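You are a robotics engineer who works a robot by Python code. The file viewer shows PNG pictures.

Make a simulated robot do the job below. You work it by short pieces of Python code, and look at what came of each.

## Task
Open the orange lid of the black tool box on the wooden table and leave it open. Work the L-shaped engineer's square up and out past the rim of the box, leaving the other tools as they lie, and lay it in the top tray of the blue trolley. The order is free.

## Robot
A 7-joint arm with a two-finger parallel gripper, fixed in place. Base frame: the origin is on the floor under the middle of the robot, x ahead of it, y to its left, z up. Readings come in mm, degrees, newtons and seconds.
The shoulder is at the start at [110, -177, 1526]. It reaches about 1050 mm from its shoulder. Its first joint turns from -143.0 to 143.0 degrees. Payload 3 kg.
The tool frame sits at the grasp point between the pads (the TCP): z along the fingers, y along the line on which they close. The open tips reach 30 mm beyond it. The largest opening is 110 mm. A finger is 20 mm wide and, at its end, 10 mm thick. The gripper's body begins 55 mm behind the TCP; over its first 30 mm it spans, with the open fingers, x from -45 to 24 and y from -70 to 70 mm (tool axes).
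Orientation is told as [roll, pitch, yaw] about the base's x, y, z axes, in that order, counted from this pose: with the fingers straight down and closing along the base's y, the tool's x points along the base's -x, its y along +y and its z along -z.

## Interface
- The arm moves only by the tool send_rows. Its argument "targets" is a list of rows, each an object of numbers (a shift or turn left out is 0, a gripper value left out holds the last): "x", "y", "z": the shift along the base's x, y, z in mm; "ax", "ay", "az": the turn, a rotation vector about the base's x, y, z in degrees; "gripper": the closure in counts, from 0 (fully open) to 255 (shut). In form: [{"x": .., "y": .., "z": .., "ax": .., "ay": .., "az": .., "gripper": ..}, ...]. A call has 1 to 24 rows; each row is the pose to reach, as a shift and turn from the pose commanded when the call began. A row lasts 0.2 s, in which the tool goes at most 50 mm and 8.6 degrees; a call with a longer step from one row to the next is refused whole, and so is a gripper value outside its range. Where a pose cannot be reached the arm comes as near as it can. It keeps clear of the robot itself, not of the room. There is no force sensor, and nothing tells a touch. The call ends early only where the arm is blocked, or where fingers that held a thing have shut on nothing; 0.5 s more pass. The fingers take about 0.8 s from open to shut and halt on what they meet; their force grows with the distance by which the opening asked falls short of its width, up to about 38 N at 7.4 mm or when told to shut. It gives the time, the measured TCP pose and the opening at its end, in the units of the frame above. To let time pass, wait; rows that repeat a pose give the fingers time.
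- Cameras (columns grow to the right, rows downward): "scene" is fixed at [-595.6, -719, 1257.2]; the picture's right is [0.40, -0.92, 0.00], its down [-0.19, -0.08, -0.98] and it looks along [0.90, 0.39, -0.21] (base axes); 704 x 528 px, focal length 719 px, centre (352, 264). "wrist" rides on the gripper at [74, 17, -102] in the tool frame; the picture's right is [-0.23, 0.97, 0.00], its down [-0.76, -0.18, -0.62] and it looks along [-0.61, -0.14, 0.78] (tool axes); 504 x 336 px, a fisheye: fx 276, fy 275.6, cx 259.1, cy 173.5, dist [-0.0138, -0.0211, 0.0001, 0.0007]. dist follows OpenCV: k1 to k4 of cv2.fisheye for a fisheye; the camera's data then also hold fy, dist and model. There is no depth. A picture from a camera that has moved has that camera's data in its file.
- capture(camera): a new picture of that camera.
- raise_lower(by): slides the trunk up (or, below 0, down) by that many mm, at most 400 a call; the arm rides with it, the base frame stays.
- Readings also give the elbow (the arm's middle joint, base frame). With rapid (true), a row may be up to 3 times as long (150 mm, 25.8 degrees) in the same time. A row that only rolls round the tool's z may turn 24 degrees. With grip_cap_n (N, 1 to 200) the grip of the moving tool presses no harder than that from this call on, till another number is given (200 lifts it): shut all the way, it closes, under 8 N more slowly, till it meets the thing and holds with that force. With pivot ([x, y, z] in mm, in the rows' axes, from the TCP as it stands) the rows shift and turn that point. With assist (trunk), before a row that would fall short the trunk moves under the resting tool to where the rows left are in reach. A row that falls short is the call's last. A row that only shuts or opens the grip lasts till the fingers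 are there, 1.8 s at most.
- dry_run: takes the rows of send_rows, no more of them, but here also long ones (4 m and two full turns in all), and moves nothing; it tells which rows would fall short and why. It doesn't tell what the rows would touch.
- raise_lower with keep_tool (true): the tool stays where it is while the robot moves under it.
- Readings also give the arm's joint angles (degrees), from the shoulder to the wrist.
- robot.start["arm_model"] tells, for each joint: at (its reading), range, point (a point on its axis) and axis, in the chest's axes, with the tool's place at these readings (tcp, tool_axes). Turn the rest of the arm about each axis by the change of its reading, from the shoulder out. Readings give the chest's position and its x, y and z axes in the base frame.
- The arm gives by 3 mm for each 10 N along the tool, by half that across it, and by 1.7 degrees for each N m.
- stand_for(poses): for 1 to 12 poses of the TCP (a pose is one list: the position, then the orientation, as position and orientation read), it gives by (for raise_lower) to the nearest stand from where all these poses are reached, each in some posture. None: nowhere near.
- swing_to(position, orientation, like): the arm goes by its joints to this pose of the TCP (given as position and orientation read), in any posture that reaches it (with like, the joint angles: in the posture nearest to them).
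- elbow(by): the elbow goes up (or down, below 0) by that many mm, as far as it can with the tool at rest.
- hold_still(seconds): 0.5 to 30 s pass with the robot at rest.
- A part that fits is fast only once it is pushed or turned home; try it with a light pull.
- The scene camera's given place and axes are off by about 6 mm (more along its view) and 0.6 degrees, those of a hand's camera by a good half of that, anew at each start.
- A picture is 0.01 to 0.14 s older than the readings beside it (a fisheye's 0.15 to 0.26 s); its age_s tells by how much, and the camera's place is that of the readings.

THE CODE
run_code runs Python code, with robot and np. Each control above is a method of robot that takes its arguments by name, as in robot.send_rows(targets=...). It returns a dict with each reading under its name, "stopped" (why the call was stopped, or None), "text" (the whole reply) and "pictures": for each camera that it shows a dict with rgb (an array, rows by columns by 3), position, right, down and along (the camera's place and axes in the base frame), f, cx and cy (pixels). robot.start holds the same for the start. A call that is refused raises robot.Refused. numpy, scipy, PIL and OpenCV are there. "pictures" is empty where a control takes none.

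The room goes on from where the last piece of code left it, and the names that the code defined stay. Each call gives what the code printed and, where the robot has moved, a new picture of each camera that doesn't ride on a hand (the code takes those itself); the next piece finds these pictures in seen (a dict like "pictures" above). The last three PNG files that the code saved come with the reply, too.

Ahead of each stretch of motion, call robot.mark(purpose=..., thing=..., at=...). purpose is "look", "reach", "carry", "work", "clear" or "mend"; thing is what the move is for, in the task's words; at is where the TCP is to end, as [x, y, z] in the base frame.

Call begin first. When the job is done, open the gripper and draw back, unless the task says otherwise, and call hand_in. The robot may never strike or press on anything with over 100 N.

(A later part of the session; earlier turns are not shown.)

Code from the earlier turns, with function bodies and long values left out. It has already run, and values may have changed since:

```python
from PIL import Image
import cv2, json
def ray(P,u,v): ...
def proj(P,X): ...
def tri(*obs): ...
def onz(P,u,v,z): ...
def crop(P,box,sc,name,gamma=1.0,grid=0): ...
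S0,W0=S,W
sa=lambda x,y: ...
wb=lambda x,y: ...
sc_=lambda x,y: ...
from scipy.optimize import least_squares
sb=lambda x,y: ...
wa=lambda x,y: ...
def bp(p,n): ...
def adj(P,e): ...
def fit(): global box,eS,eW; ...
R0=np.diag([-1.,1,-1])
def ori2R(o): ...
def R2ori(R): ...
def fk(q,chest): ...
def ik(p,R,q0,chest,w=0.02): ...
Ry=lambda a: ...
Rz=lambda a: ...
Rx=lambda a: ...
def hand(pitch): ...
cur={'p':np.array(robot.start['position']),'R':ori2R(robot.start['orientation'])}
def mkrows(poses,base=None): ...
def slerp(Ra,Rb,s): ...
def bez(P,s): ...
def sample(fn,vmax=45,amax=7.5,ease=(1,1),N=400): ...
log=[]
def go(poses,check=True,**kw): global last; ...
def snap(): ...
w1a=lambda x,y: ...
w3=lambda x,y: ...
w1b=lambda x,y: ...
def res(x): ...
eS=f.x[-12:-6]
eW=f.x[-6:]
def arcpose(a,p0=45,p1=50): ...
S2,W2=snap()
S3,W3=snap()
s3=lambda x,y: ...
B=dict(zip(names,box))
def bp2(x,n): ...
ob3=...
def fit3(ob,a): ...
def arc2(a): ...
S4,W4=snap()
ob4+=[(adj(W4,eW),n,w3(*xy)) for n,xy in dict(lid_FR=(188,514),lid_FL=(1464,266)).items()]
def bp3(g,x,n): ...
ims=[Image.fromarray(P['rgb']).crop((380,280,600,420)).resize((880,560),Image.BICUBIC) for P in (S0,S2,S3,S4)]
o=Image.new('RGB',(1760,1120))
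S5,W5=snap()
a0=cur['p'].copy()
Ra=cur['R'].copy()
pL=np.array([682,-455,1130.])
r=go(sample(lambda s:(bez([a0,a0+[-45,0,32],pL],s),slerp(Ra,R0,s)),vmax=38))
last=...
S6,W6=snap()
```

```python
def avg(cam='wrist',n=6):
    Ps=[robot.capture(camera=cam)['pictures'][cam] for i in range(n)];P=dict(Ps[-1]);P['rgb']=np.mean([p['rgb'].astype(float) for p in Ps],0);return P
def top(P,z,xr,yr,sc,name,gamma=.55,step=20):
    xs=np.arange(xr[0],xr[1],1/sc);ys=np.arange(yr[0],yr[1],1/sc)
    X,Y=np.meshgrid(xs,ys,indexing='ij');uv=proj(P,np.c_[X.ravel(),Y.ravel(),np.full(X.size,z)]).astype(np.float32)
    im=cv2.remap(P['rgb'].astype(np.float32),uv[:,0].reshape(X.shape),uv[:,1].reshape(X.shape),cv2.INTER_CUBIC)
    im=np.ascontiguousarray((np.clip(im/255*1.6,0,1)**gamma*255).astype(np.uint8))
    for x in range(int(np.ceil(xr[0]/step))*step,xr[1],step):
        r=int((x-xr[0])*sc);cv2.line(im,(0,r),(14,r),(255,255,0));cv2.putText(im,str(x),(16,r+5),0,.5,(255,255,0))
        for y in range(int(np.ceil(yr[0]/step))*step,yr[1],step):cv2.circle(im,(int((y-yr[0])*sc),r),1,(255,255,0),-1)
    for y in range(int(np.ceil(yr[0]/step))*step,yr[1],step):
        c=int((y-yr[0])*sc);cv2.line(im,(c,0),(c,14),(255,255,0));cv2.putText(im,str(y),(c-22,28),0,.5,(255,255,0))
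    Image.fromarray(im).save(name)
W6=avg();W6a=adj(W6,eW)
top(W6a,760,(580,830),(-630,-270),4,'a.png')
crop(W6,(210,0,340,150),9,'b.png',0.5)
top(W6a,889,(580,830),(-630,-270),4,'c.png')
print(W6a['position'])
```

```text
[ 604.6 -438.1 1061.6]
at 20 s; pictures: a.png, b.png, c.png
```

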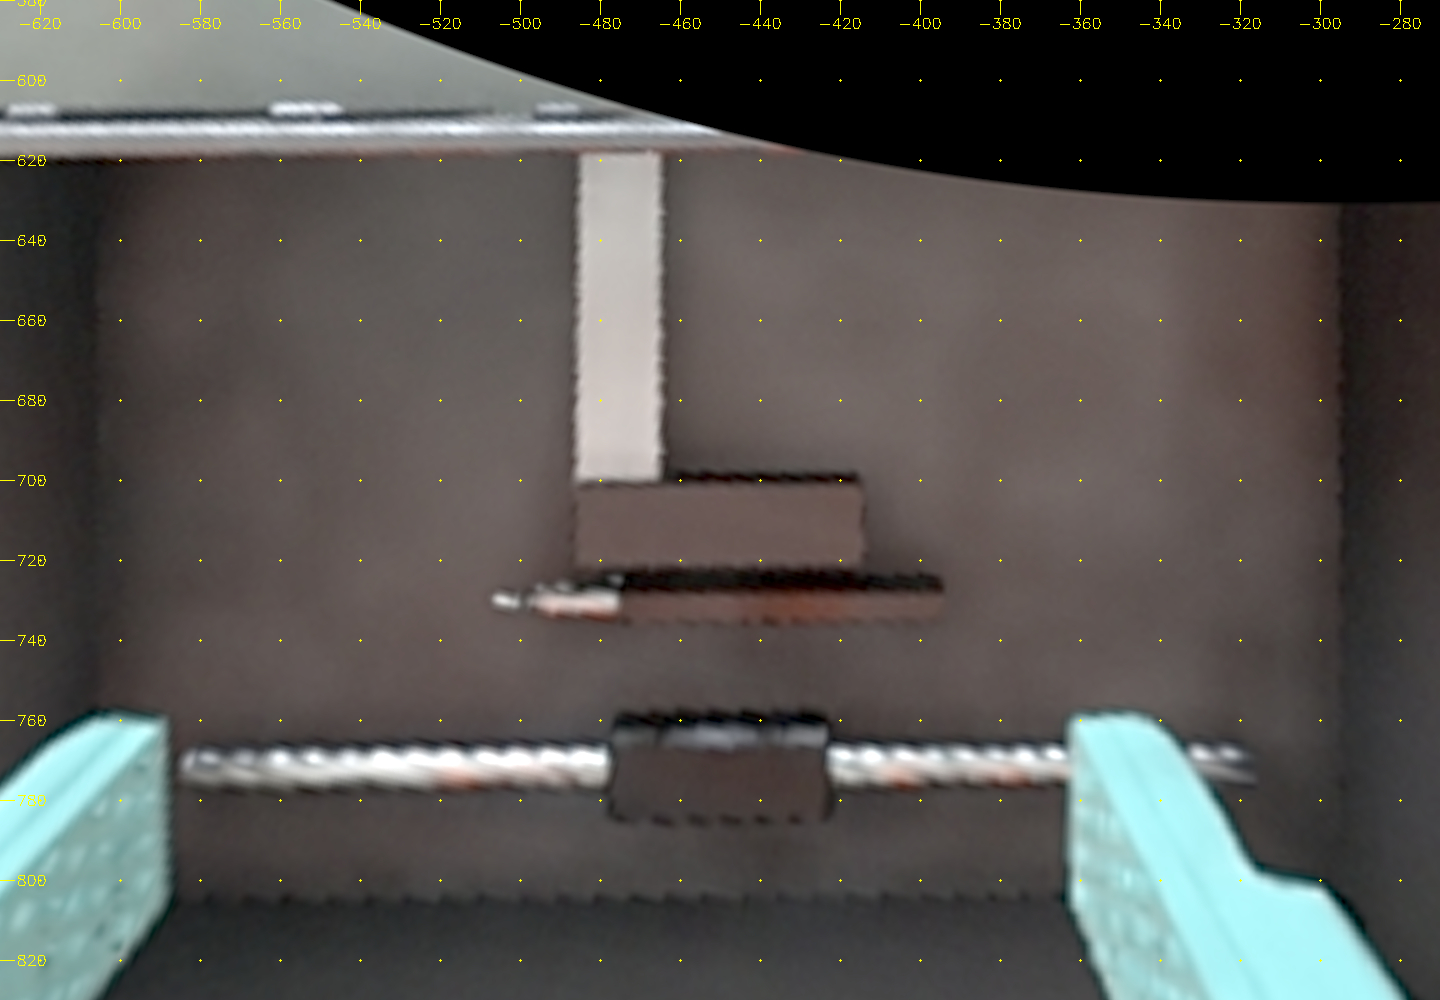

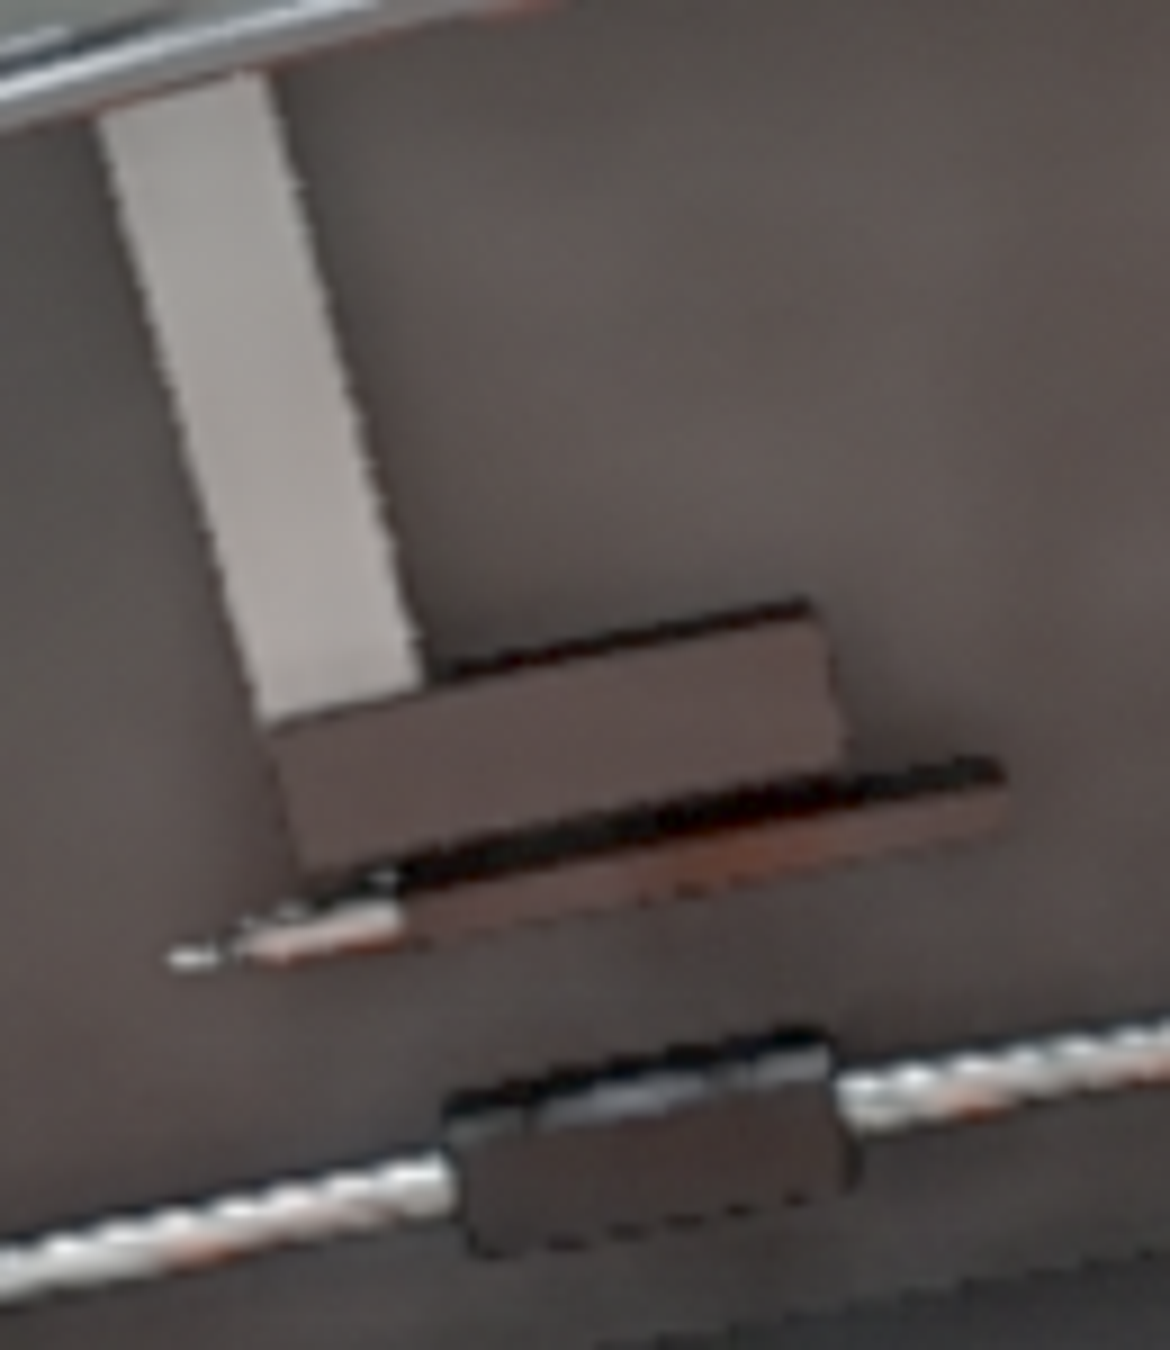

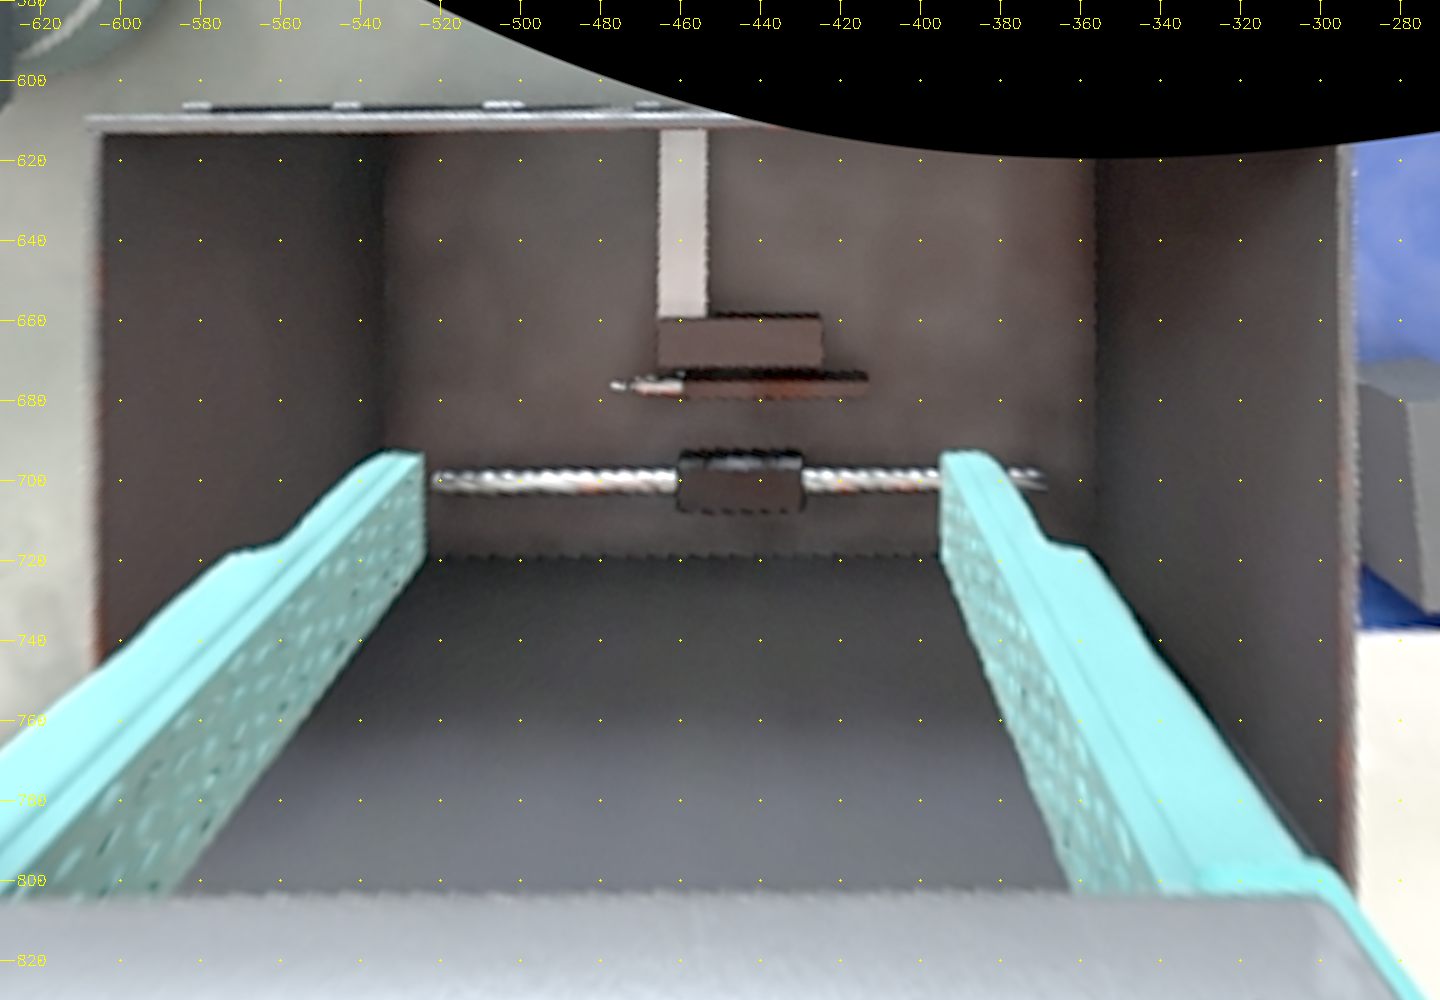

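```python
cpos=np.array([74,17,-102.]);cA=np.c_[[-0.23,0.97,0],[-0.76,-0.18,-0.62],[-0.61,-0.14,0.78]]
o=Image.new('RGB',(1600,1600))
for i,k in enumerate((0,2,4,5)):
    Sx,Wx,l=log[k];Rm=ori2R(l['orientation']);pm=np.array(l['position']);P=adj(Sx,eS)
    c=proj(P,pm+Rm@cpos)[0];x0,y0=int(c[0])-25,int(c[1])-25
    im=np.array(Image.fromarray(Sx['rgb']).crop((x0,y0,x0+50,y0+50)).resize((800,800),Image.BICUBIC).point(lambda v:255*(v/255)**.7))
    C={(a,b,d):(proj(P,pm+Rm@(cpos+cA@[a*13,b*11,-d*22]))[0]+.5-[x0,y0])*16 for a in(-1,1) for b in(-1,1) for d in(0,1)}
    for k1 in C:
        for k2 in C:
            if sum(u!=v for u,v in zip(k1,k2))==1:cv2.line(im,tuple(int(v) for v in C[k1]),tuple(int(v) for v in C[k2]),(255,255,0),1)
    o.paste(Image.fromarray(im),(800*(i%2),800*(i//2)))
o.save('a.png')
for t in (0,5,8,10):
    R=Ry(t)@R0;p=np.array([704,-450,763.])-30*R[:,2]
    cs=np.array([p+R@(cpos+cA@[a*13,b*11,-d*22]) for a in(-1,1) for b in(-1,) for d in(0,1)])
    print(t,p,robot.stand_for(poses=[[float(v) for v in list(p)+list(R2ori(R))]])['text'],cs[:,[0,2]].round().tolist())
    print('   ',robot.dry_run(targets=mkrows([(p+[0,0,h],R) for h in (150,130,110,90,70,50,30,0)]))['text'])
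```

```text
0 [ 704. -450.  793.] by: -200.0 [[619.0, 888.0], [605.0, 905.0], [625.0, 888.0], [611.0, 905.0]]
    every row is in reach
5 [ 706.6 -450.   792.9] by: -200.0 [[630.0, 895.0], [618.0, 913.0], [636.0, 895.0], [624.0, 913.0]]
    every row is in reach
8 [ 708.2 -450.   792.7] by: -300.0 [[637.0, 899.0], [626.0, 918.0], [643.0, 898.0], [632.0, 917.0]]
    would fall short: row 6, 7, 8 (row 6: the arm can't take that pose from this posture; short by 11.0 mm and 0.0 degrees; the last pose is in reach with the trunk moved by -100.0 mm; with assist the robot looks for a place from which the rows are in reach)
10 [ 709.2 -450.   792.5] by: -200.0 [[642.0, 901.0], [631.0, 920.0], [648.0, 900.0], [637.0, 919.0]]
    would fall short: row 4, 5, 6, 7, 8 (row 4: the arm can't take that pose from this posture; short by 21.0 mm and 0.0 degrees; the last pose is in reach with the trunk moved by -150.0 mm; with assist the robot looks for a place from which the rows are in reach)
at 20 s; pictures: scene, a.png
```

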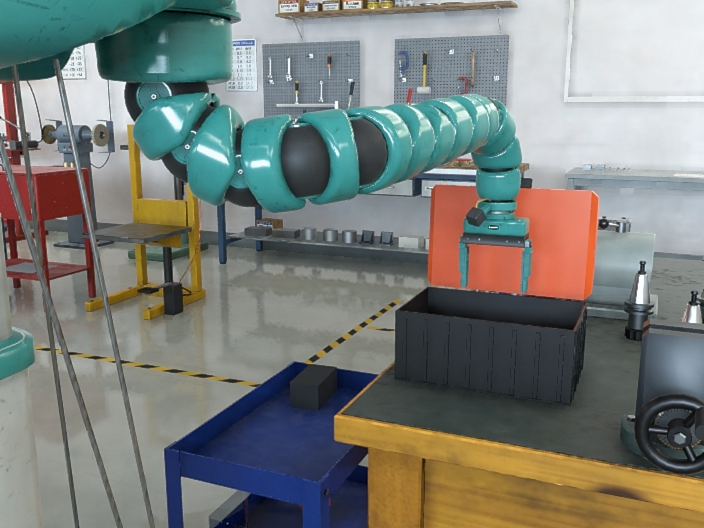

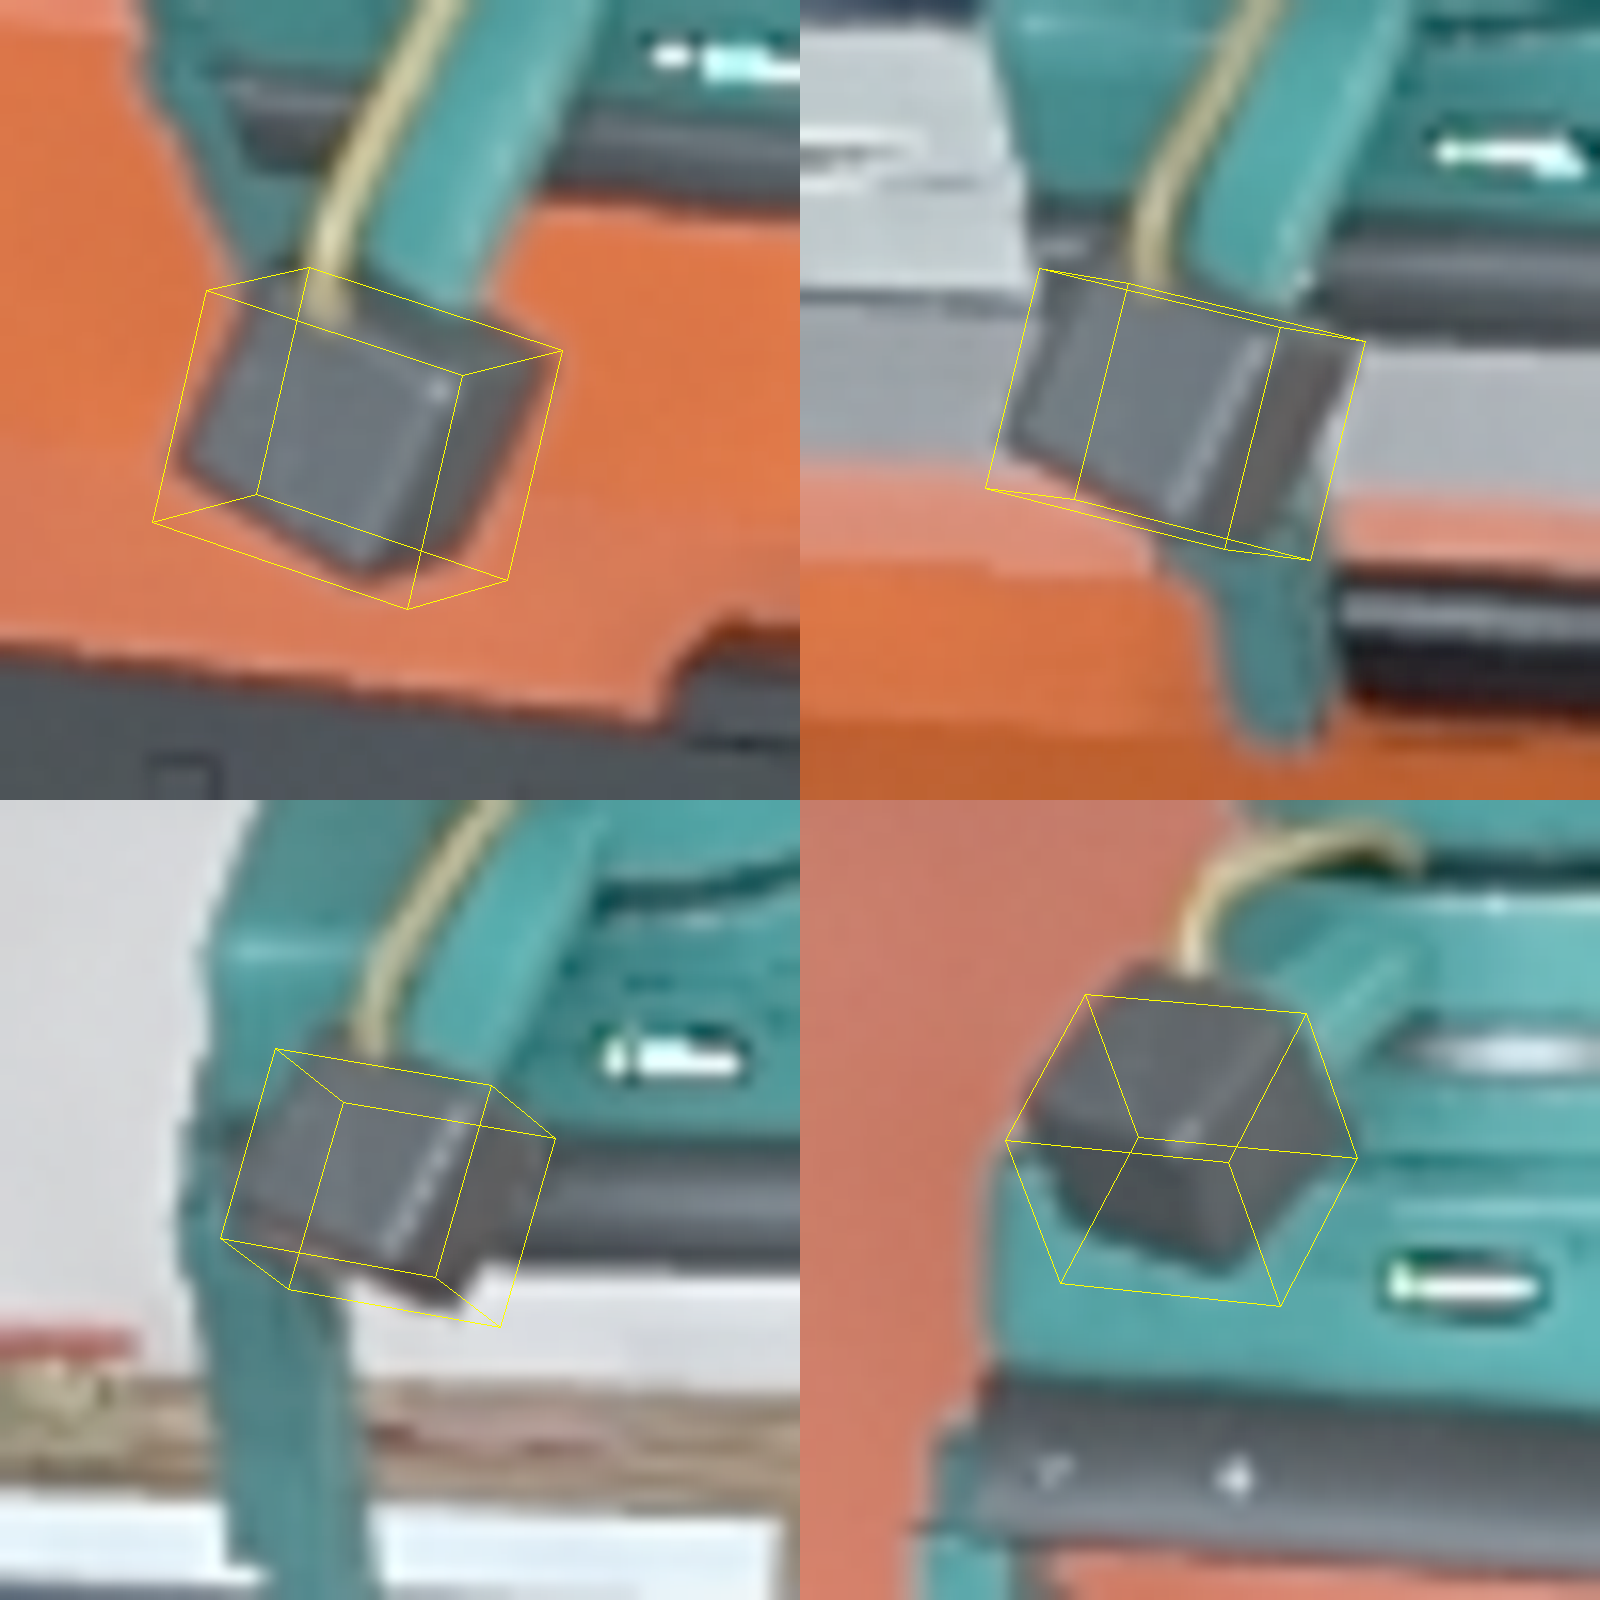

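```python
Sa=adj(S0,eS);Wa=adj(W0,eW)
T=lambda s,w:tri((Sa,*sc_(*s)[1:]),(Wa,*wb(*w)[1:]))
print('far left rim',T((657,167),(970,222)));print('block',T((642,251),(860,74)),T((754,262),(787,95)),T((826,190),(830,228)))
X=T((754,262),(787,95))[0];o_,d_=ray(Sa,*sc_(753,360)[1:]);k=((X-o_)[:2]@d_[:2])/(d_[:2]@d_[:2]);print('block foot',o_+k*d_)
for xy in [(140,515),(760,652),(657,167)]: print('tray rim',onz(Sa,*sc_(*xy)[1:],622))
Rs=Ry(4)@R0;pg=np.array([704,-450,763.])-30*Rs[:,2]
for tx in (540,600,660):
    pt=np.array([tx,-60,600.])
    path=[(pg+[0,0,h],Rs) for h in (120,80,40,0,-5,60,120,170)]+[(bez([pg+[0,0,170],[700,-250,980],[tx+30,-60,900],pt],s),Rs) for s in np.linspace(0,1,13)[1:]]
    print(tx,robot.dry_run(targets=mkrows(path))['text'])
```

```text
far left rim (array([950.8, 102.7, 619. ]), [0.1, 0.1])
block (array([788.5,  27. , 633.2]), [0.4, 0.4]) (array([794.9, -40. , 634.4]), [1.2, 1.2]) (array([926.8, -28.1, 631. ]), [1.3, 1.3])
block foot [794.9 -39.9 574.6]
tray rim [424.1 103.6 622. ]
tray rim [ 423.9 -222.7  622. ]
tray rim [943.4  98.9 622. ]
540 would fall short: row 12, 13, 14, 15, 16, 17, 18, 19, 20 (row 12: joint 2, 3 at its end (1 is at the shoulder); short by 50.0 mm and 0.0 degrees; another posture of the arm reaches the last pose; with assist the robot looks for a place from which the rows are in reach)
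600 would fall short: row 12, 13, 14, 15, 16, 17, 18 (row 12: joint 2, 3 at its end (1 is at the shoulder); short by 24.0 mm and 0.0 degrees; another posture of the arm reaches the last pose; with assist the robot looks for a place from which the rows are in reach)
660 every row is in reach
at 20 s; pictures: scene
```

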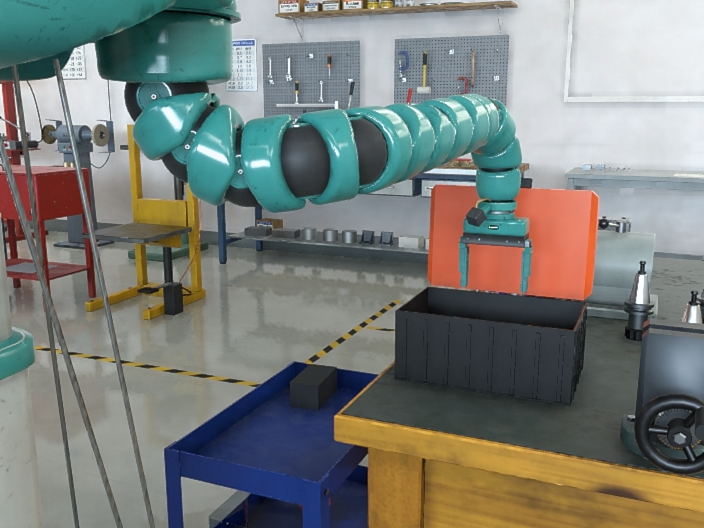

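```python
cur['p']=np.array(last['position']);a0=cur['p'].copy();Ra=cur['R'].copy()
robot.mark(purpose='reach',thing="engineer's square in the tool box",at=[float(v) for v in pg])
go(sample(lambda s:(bez([a0,pg+[0,0,125],pg+[0,0,80],pg+[0,0,27]],s),slerp(Ra,Rs,min(1,s*1.8)),46),vmax=30),grip_cap_n=30)
S7,W7=snap();W7=avg();W7a=adj(W7,eW)
crop(W7,(0,0,504,336),3,'a.png',0.6);top(W7a,770,(640,800),(-540,-360),7,'b.png',step=10)
```

```text
time_s: 21.7
position: [705.9, -450.0, 818.9]
orientation: [-0.3, 4.2, -0.1]
gripper_width: 90.9
joint angles: [42.9, 27.8, -12.9, -0.2, -4.4, -28.9, -16.7]
elbow: [524.0, -385.4, 1125.5]
joints allow a turn about the tool's z of: [200.0, -150.0]
trunk travel left (down, up): [-662.0, 228.0]
chest position: [2.7, -3.3, 1267.1]
chest axes: [[1.0, 0.0, -0.0021], [0.0, 1.0, 0.0025], [0.0021, -0.0025, 1.0]]
aim [ 706.1 -450.   819.9] [0. 4. 0.]
at 22 s; pictures: scene, a.png, b.png
```

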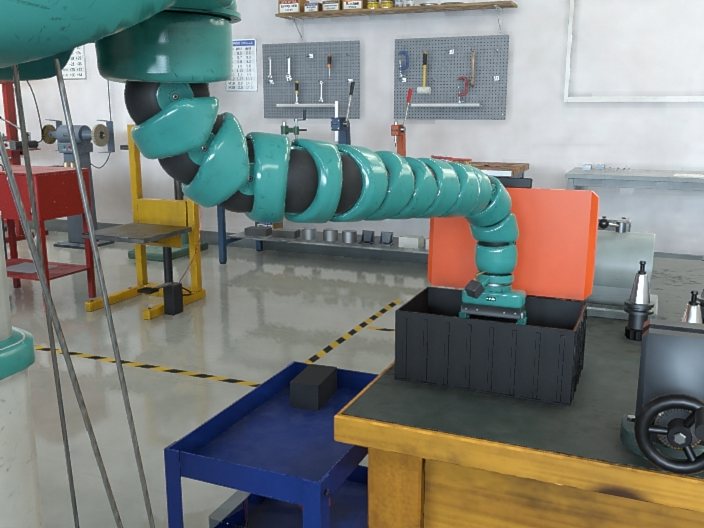

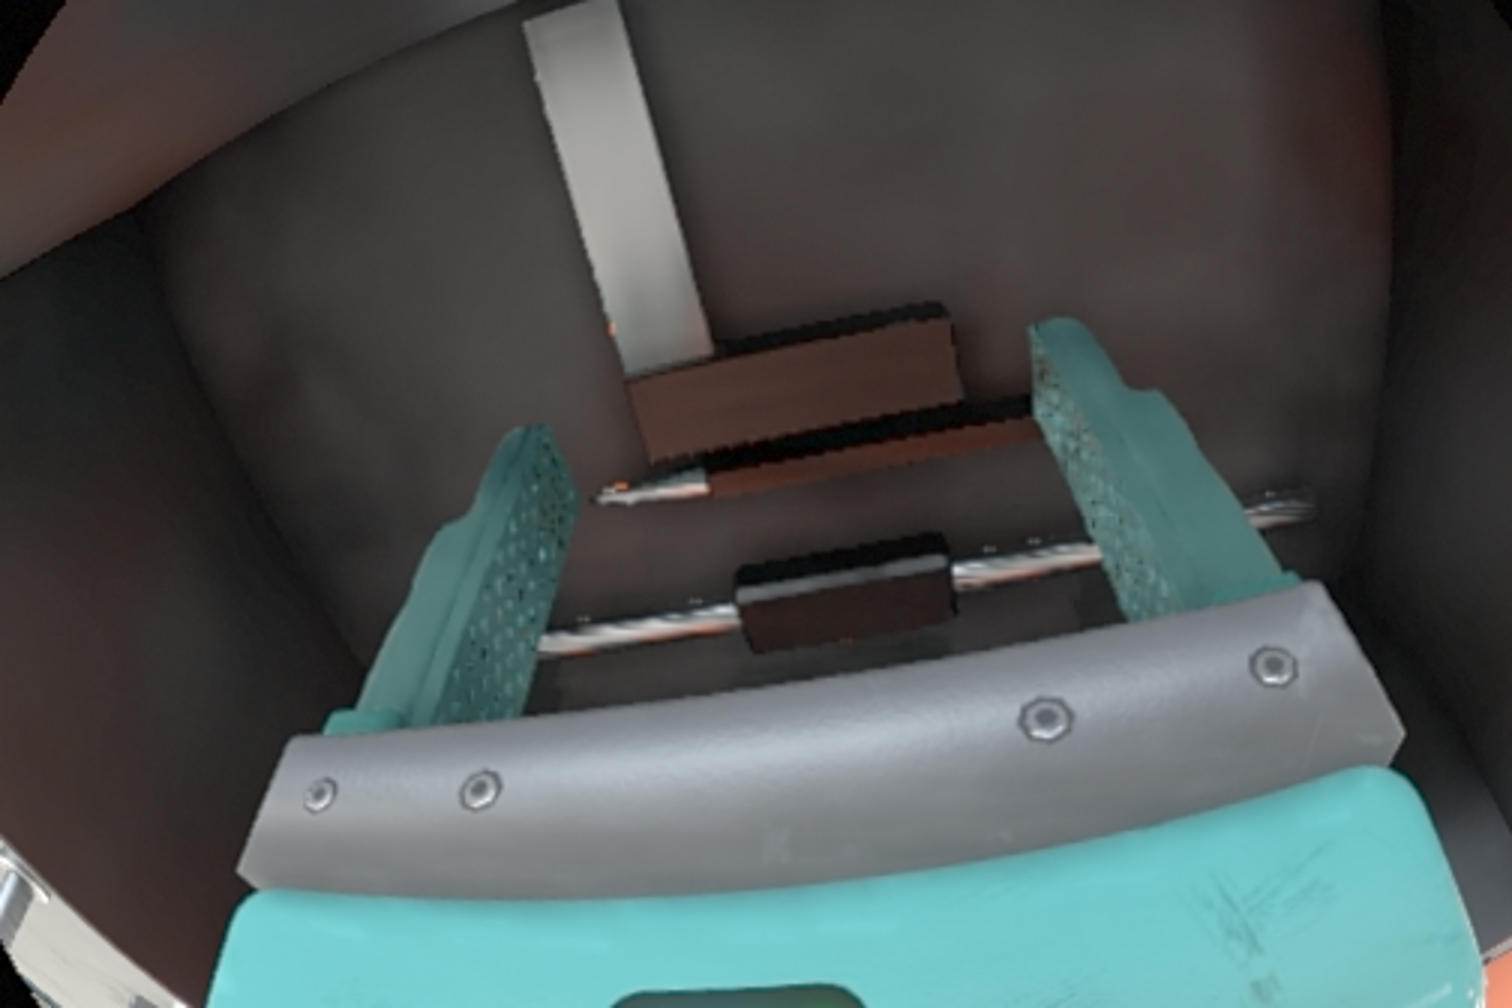

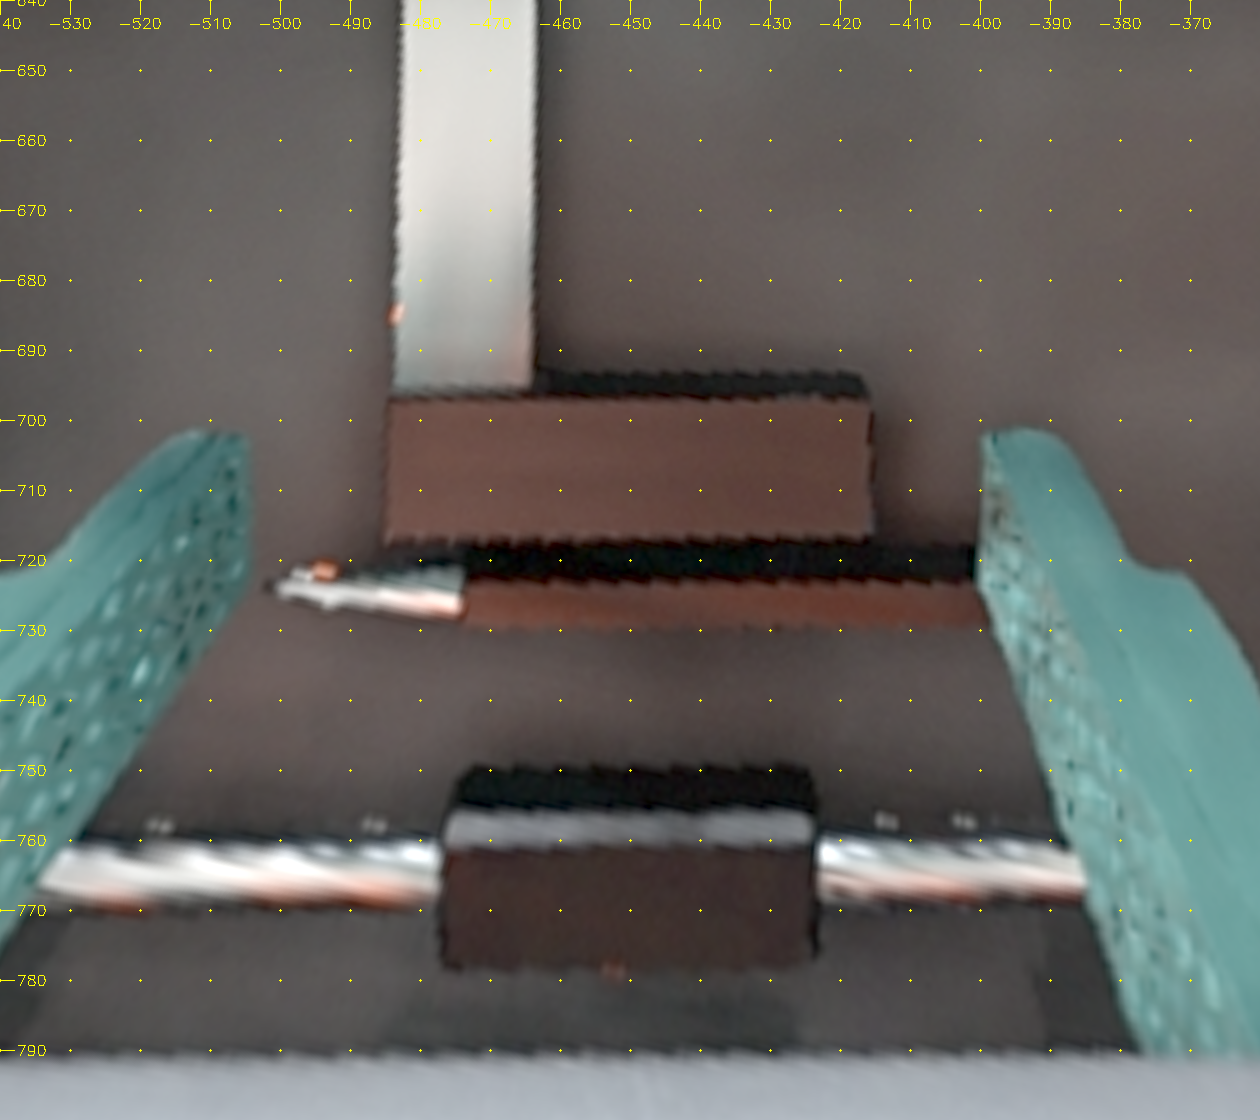

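```python
top(W7a,760,(590,820),(-630,-270),4,'a.png',gamma=.45)
top(W6a,770,(640,800),(-540,-360),7,'b.png',step=10)
print(W7a['position'])
# floor side lines
for P,nm in ((W6a,'W6'),(W7a,'W7')):
    for yr in ((-625,-585),(-315,-275)):
        ys=np.arange(*yr,.25);xs=np.arange(640,720,1.);X,Y=np.meshgrid(xs,ys,indexing='ij')
        uv=proj(P,np.c_[X.ravel(),Y.ravel(),np.full(X.size,760)]).astype(np.float32)
        im=cv2.remap(P['rgb'].astype(np.float32),uv[:,0].reshape(X.shape),uv[:,1].reshape(X.shape),cv2.INTER_CUBIC).mean((0,2))
        g=np.abs(np.gradient(im));print(nm,ys[np.argmax(g)])
print('stock corners',tri((W6a,210+820/9-.5,615/9-.5),(W7a,*w3(950,319))),tri((W6a,210+265/9-.5,738/9-.5),(W7a,*w3(626,382))),tri((W6a,210+165/9-.5,962/9-.5),(W7a,*w3(593,500))))
print('tap wrench end',tri((W6a,*w3(1150,330)),(W7a,*w3(1312,509))))
```

```text
[ 634.2 -433.   926.6]
W6 -605.75
W6 -295.25
W7 -604.75
W7 -296.75
stock corners (array([ 698.1, -415.4,  768.6]), [0.2, 0.2]) (array([ 699.9, -485.8,  764.5]), [0.8, 0.8]) (array([ 732.5, -508.6,  754.1]), [0.3, 0.3])
tap wrench end (array([ 769.3, -318.7,  764.1]), [0.3, 0.3])
at 22 s; pictures: a.png, b.png
```

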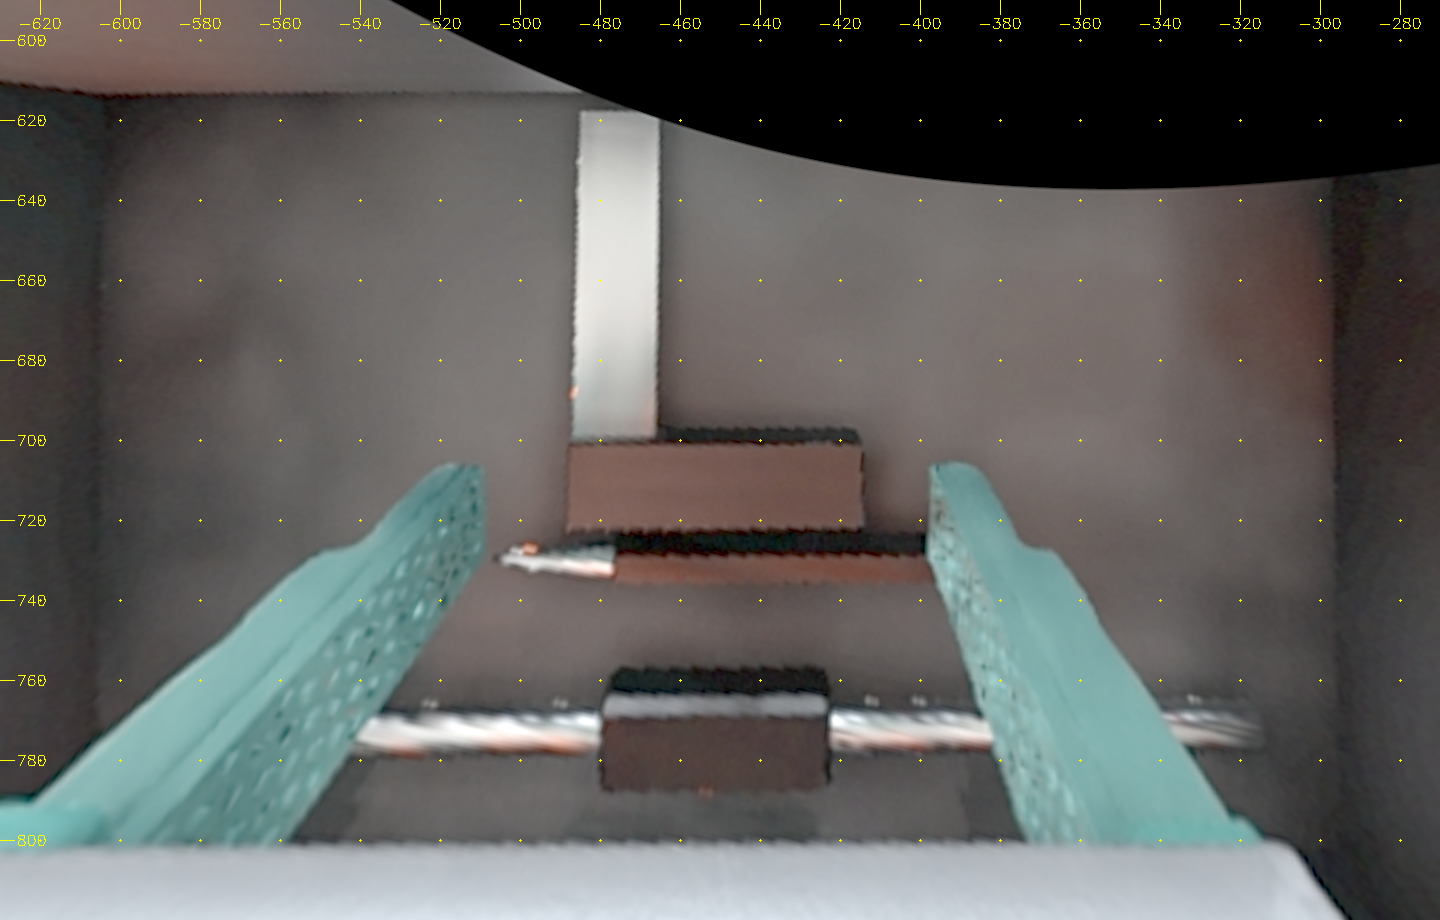

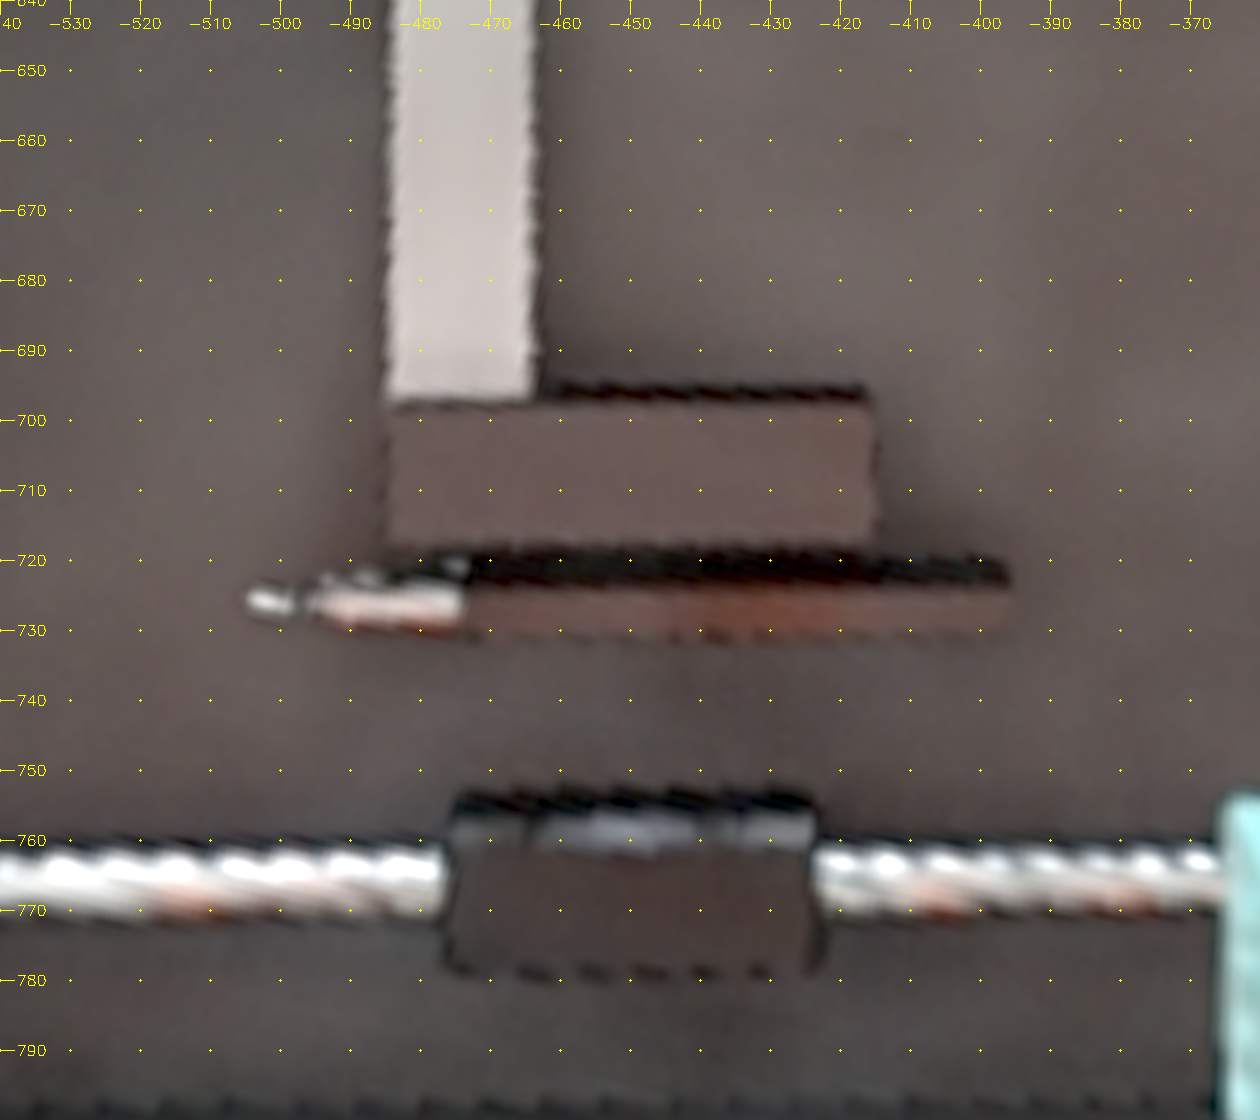

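```python
a0=cur['p'].copy();pg=np.array([706.3,-450,791.3])
go(sample(lambda s:(a0+(pg-a0)*s,Rs,50),vmax=16))
if np.linalg.norm(np.array(last['position'])-pg)<3: go([(pg,Rs,255)],grip_cap_n=28)
S8,W8=snap();W8=avg();W8a=adj(W8,eW);pm8=np.array(last['position']);Rm8=ori2R(last['orientation'])
crop(W8,(0,0,504,336),3,'a.png',0.6)
```

```text
time_s: 23.7
position: [706.1, -451.7, 792.1]
orientation: [-0.3, 4.2, -0.1]
gripper_width: 87.8
joint angles: [35.8, 26.3, -8.0, 0.8, -4.7, -28.7, -19.4]
elbow: [528.1, -377.3, 1103.0]
joints allow a turn about the tool's z of: [200.0, -150.0]
trunk travel left (down, up): [-662.0, 228.0]
chest position: [2.8, -3.1, 1267.1]
chest axes: [[1.0, 0.0003, -0.0022], [-0.0002, 1.0, 0.0023], [0.0022, -0.0023, 1.0]]
aim [ 706.3 -450.   791.3] [0. 4. 0.]
time_s: 25.4
position: [705.7, -451.9, 792.2]
orientation: [0.3, 4.1, -0.2]
gripper_width: 69.7
joint angles: [35.9, 26.3, -8.0, 0.9, -4.3, -28.8, -19.5]
elbow: [525.8, -378.0, 1103.7]
joints allow a turn about the tool's z of: [200.0, -150.0]
trunk travel left (down, up): [-662.0, 228.0]
chest position: [3.5, -3.8, 1267.3]
chest axes: [[1.0, 0.0, -0.0023], [0.0, 1.0, 0.0025], [0.0023, -0.0025, 1.0]]
aim [ 706.3 -450.   791.3] [0. 4. 0.]
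at 25 s; pictures: scene, a.png
```

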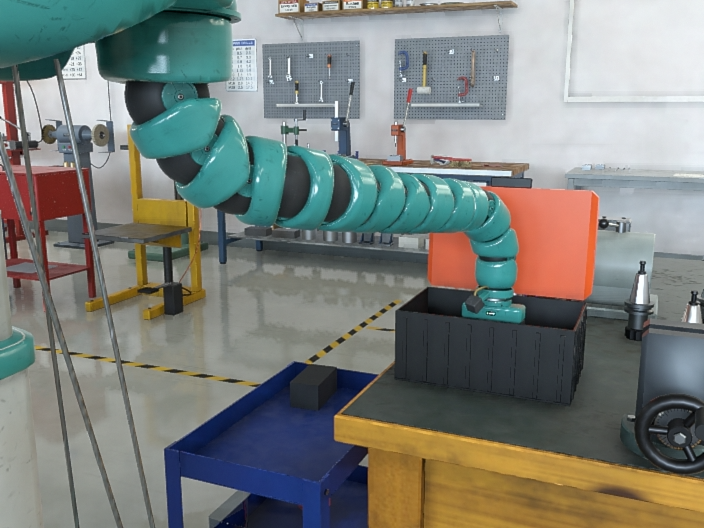

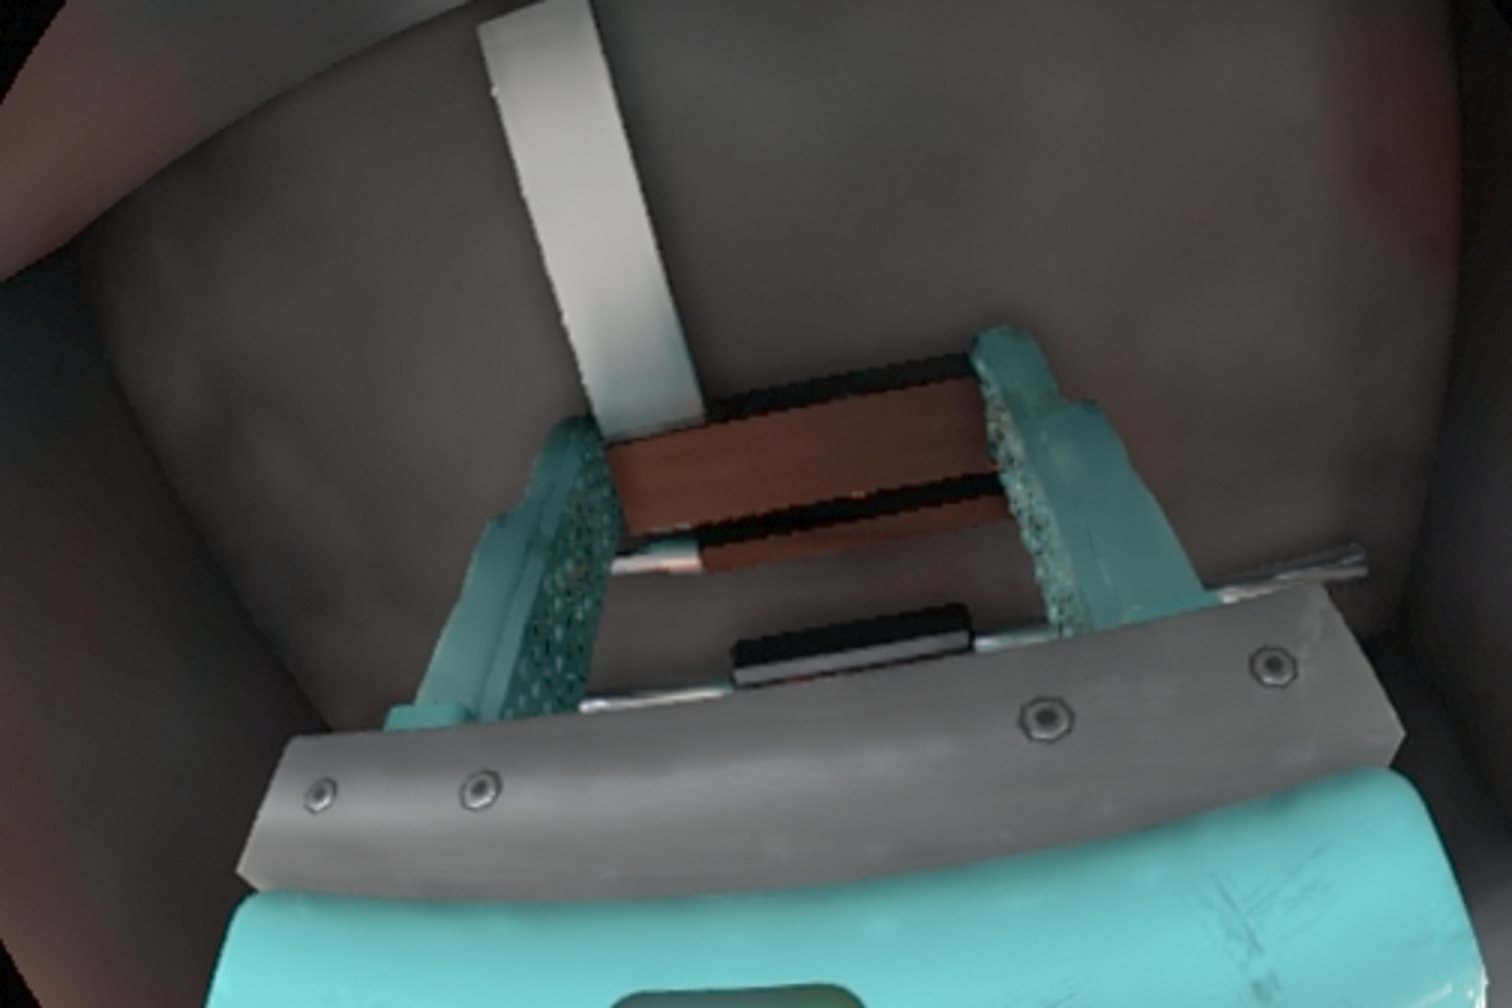

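```python
a0=cur['p'].copy();pu=np.array([716,-435,965.])
robot.mark(purpose='carry',thing="engineer's square, to the top tray of the blue trolley",at=[665,-60,607])
go(sample(lambda s:(bez([a0,a0+[0,0,45],[722,-450,860],[718,-450,925],pu],s),Rs),vmax=24))
S9,W9=snap();W9=avg();W9a=adj(W9,eW)
crop(W9,(0,0,504,336),3,'a.png',0.6);top(W9a,760,(580,830),(-630,-270),4,'b.png')
```

```text
time_s: 27.9
position: [714.1, -433.7, 964.8]
orientation: [0.1, 3.9, -0.2]
gripper_width: 69.7
joint angles: [52.3, 32.3, -20.3, 0.7, 3.8, -34.0, -11.3]
elbow: [518.0, -387.2, 1231.1]
joints allow a turn about the tool's z of: [190.0, -160.0]
trunk travel left (down, up): [-662.0, 228.0]
chest position: [2.1, -4.1, 1269.2]
chest axes: [[1.0, 0.0001, -0.0023], [-0.0001, 1.0, 0.0025], [0.0023, -0.0025, 1.0]]
aim [ 716. -435.  965.] [0. 4. 0.]
at 28 s; pictures: scene, a.png, b.png
```

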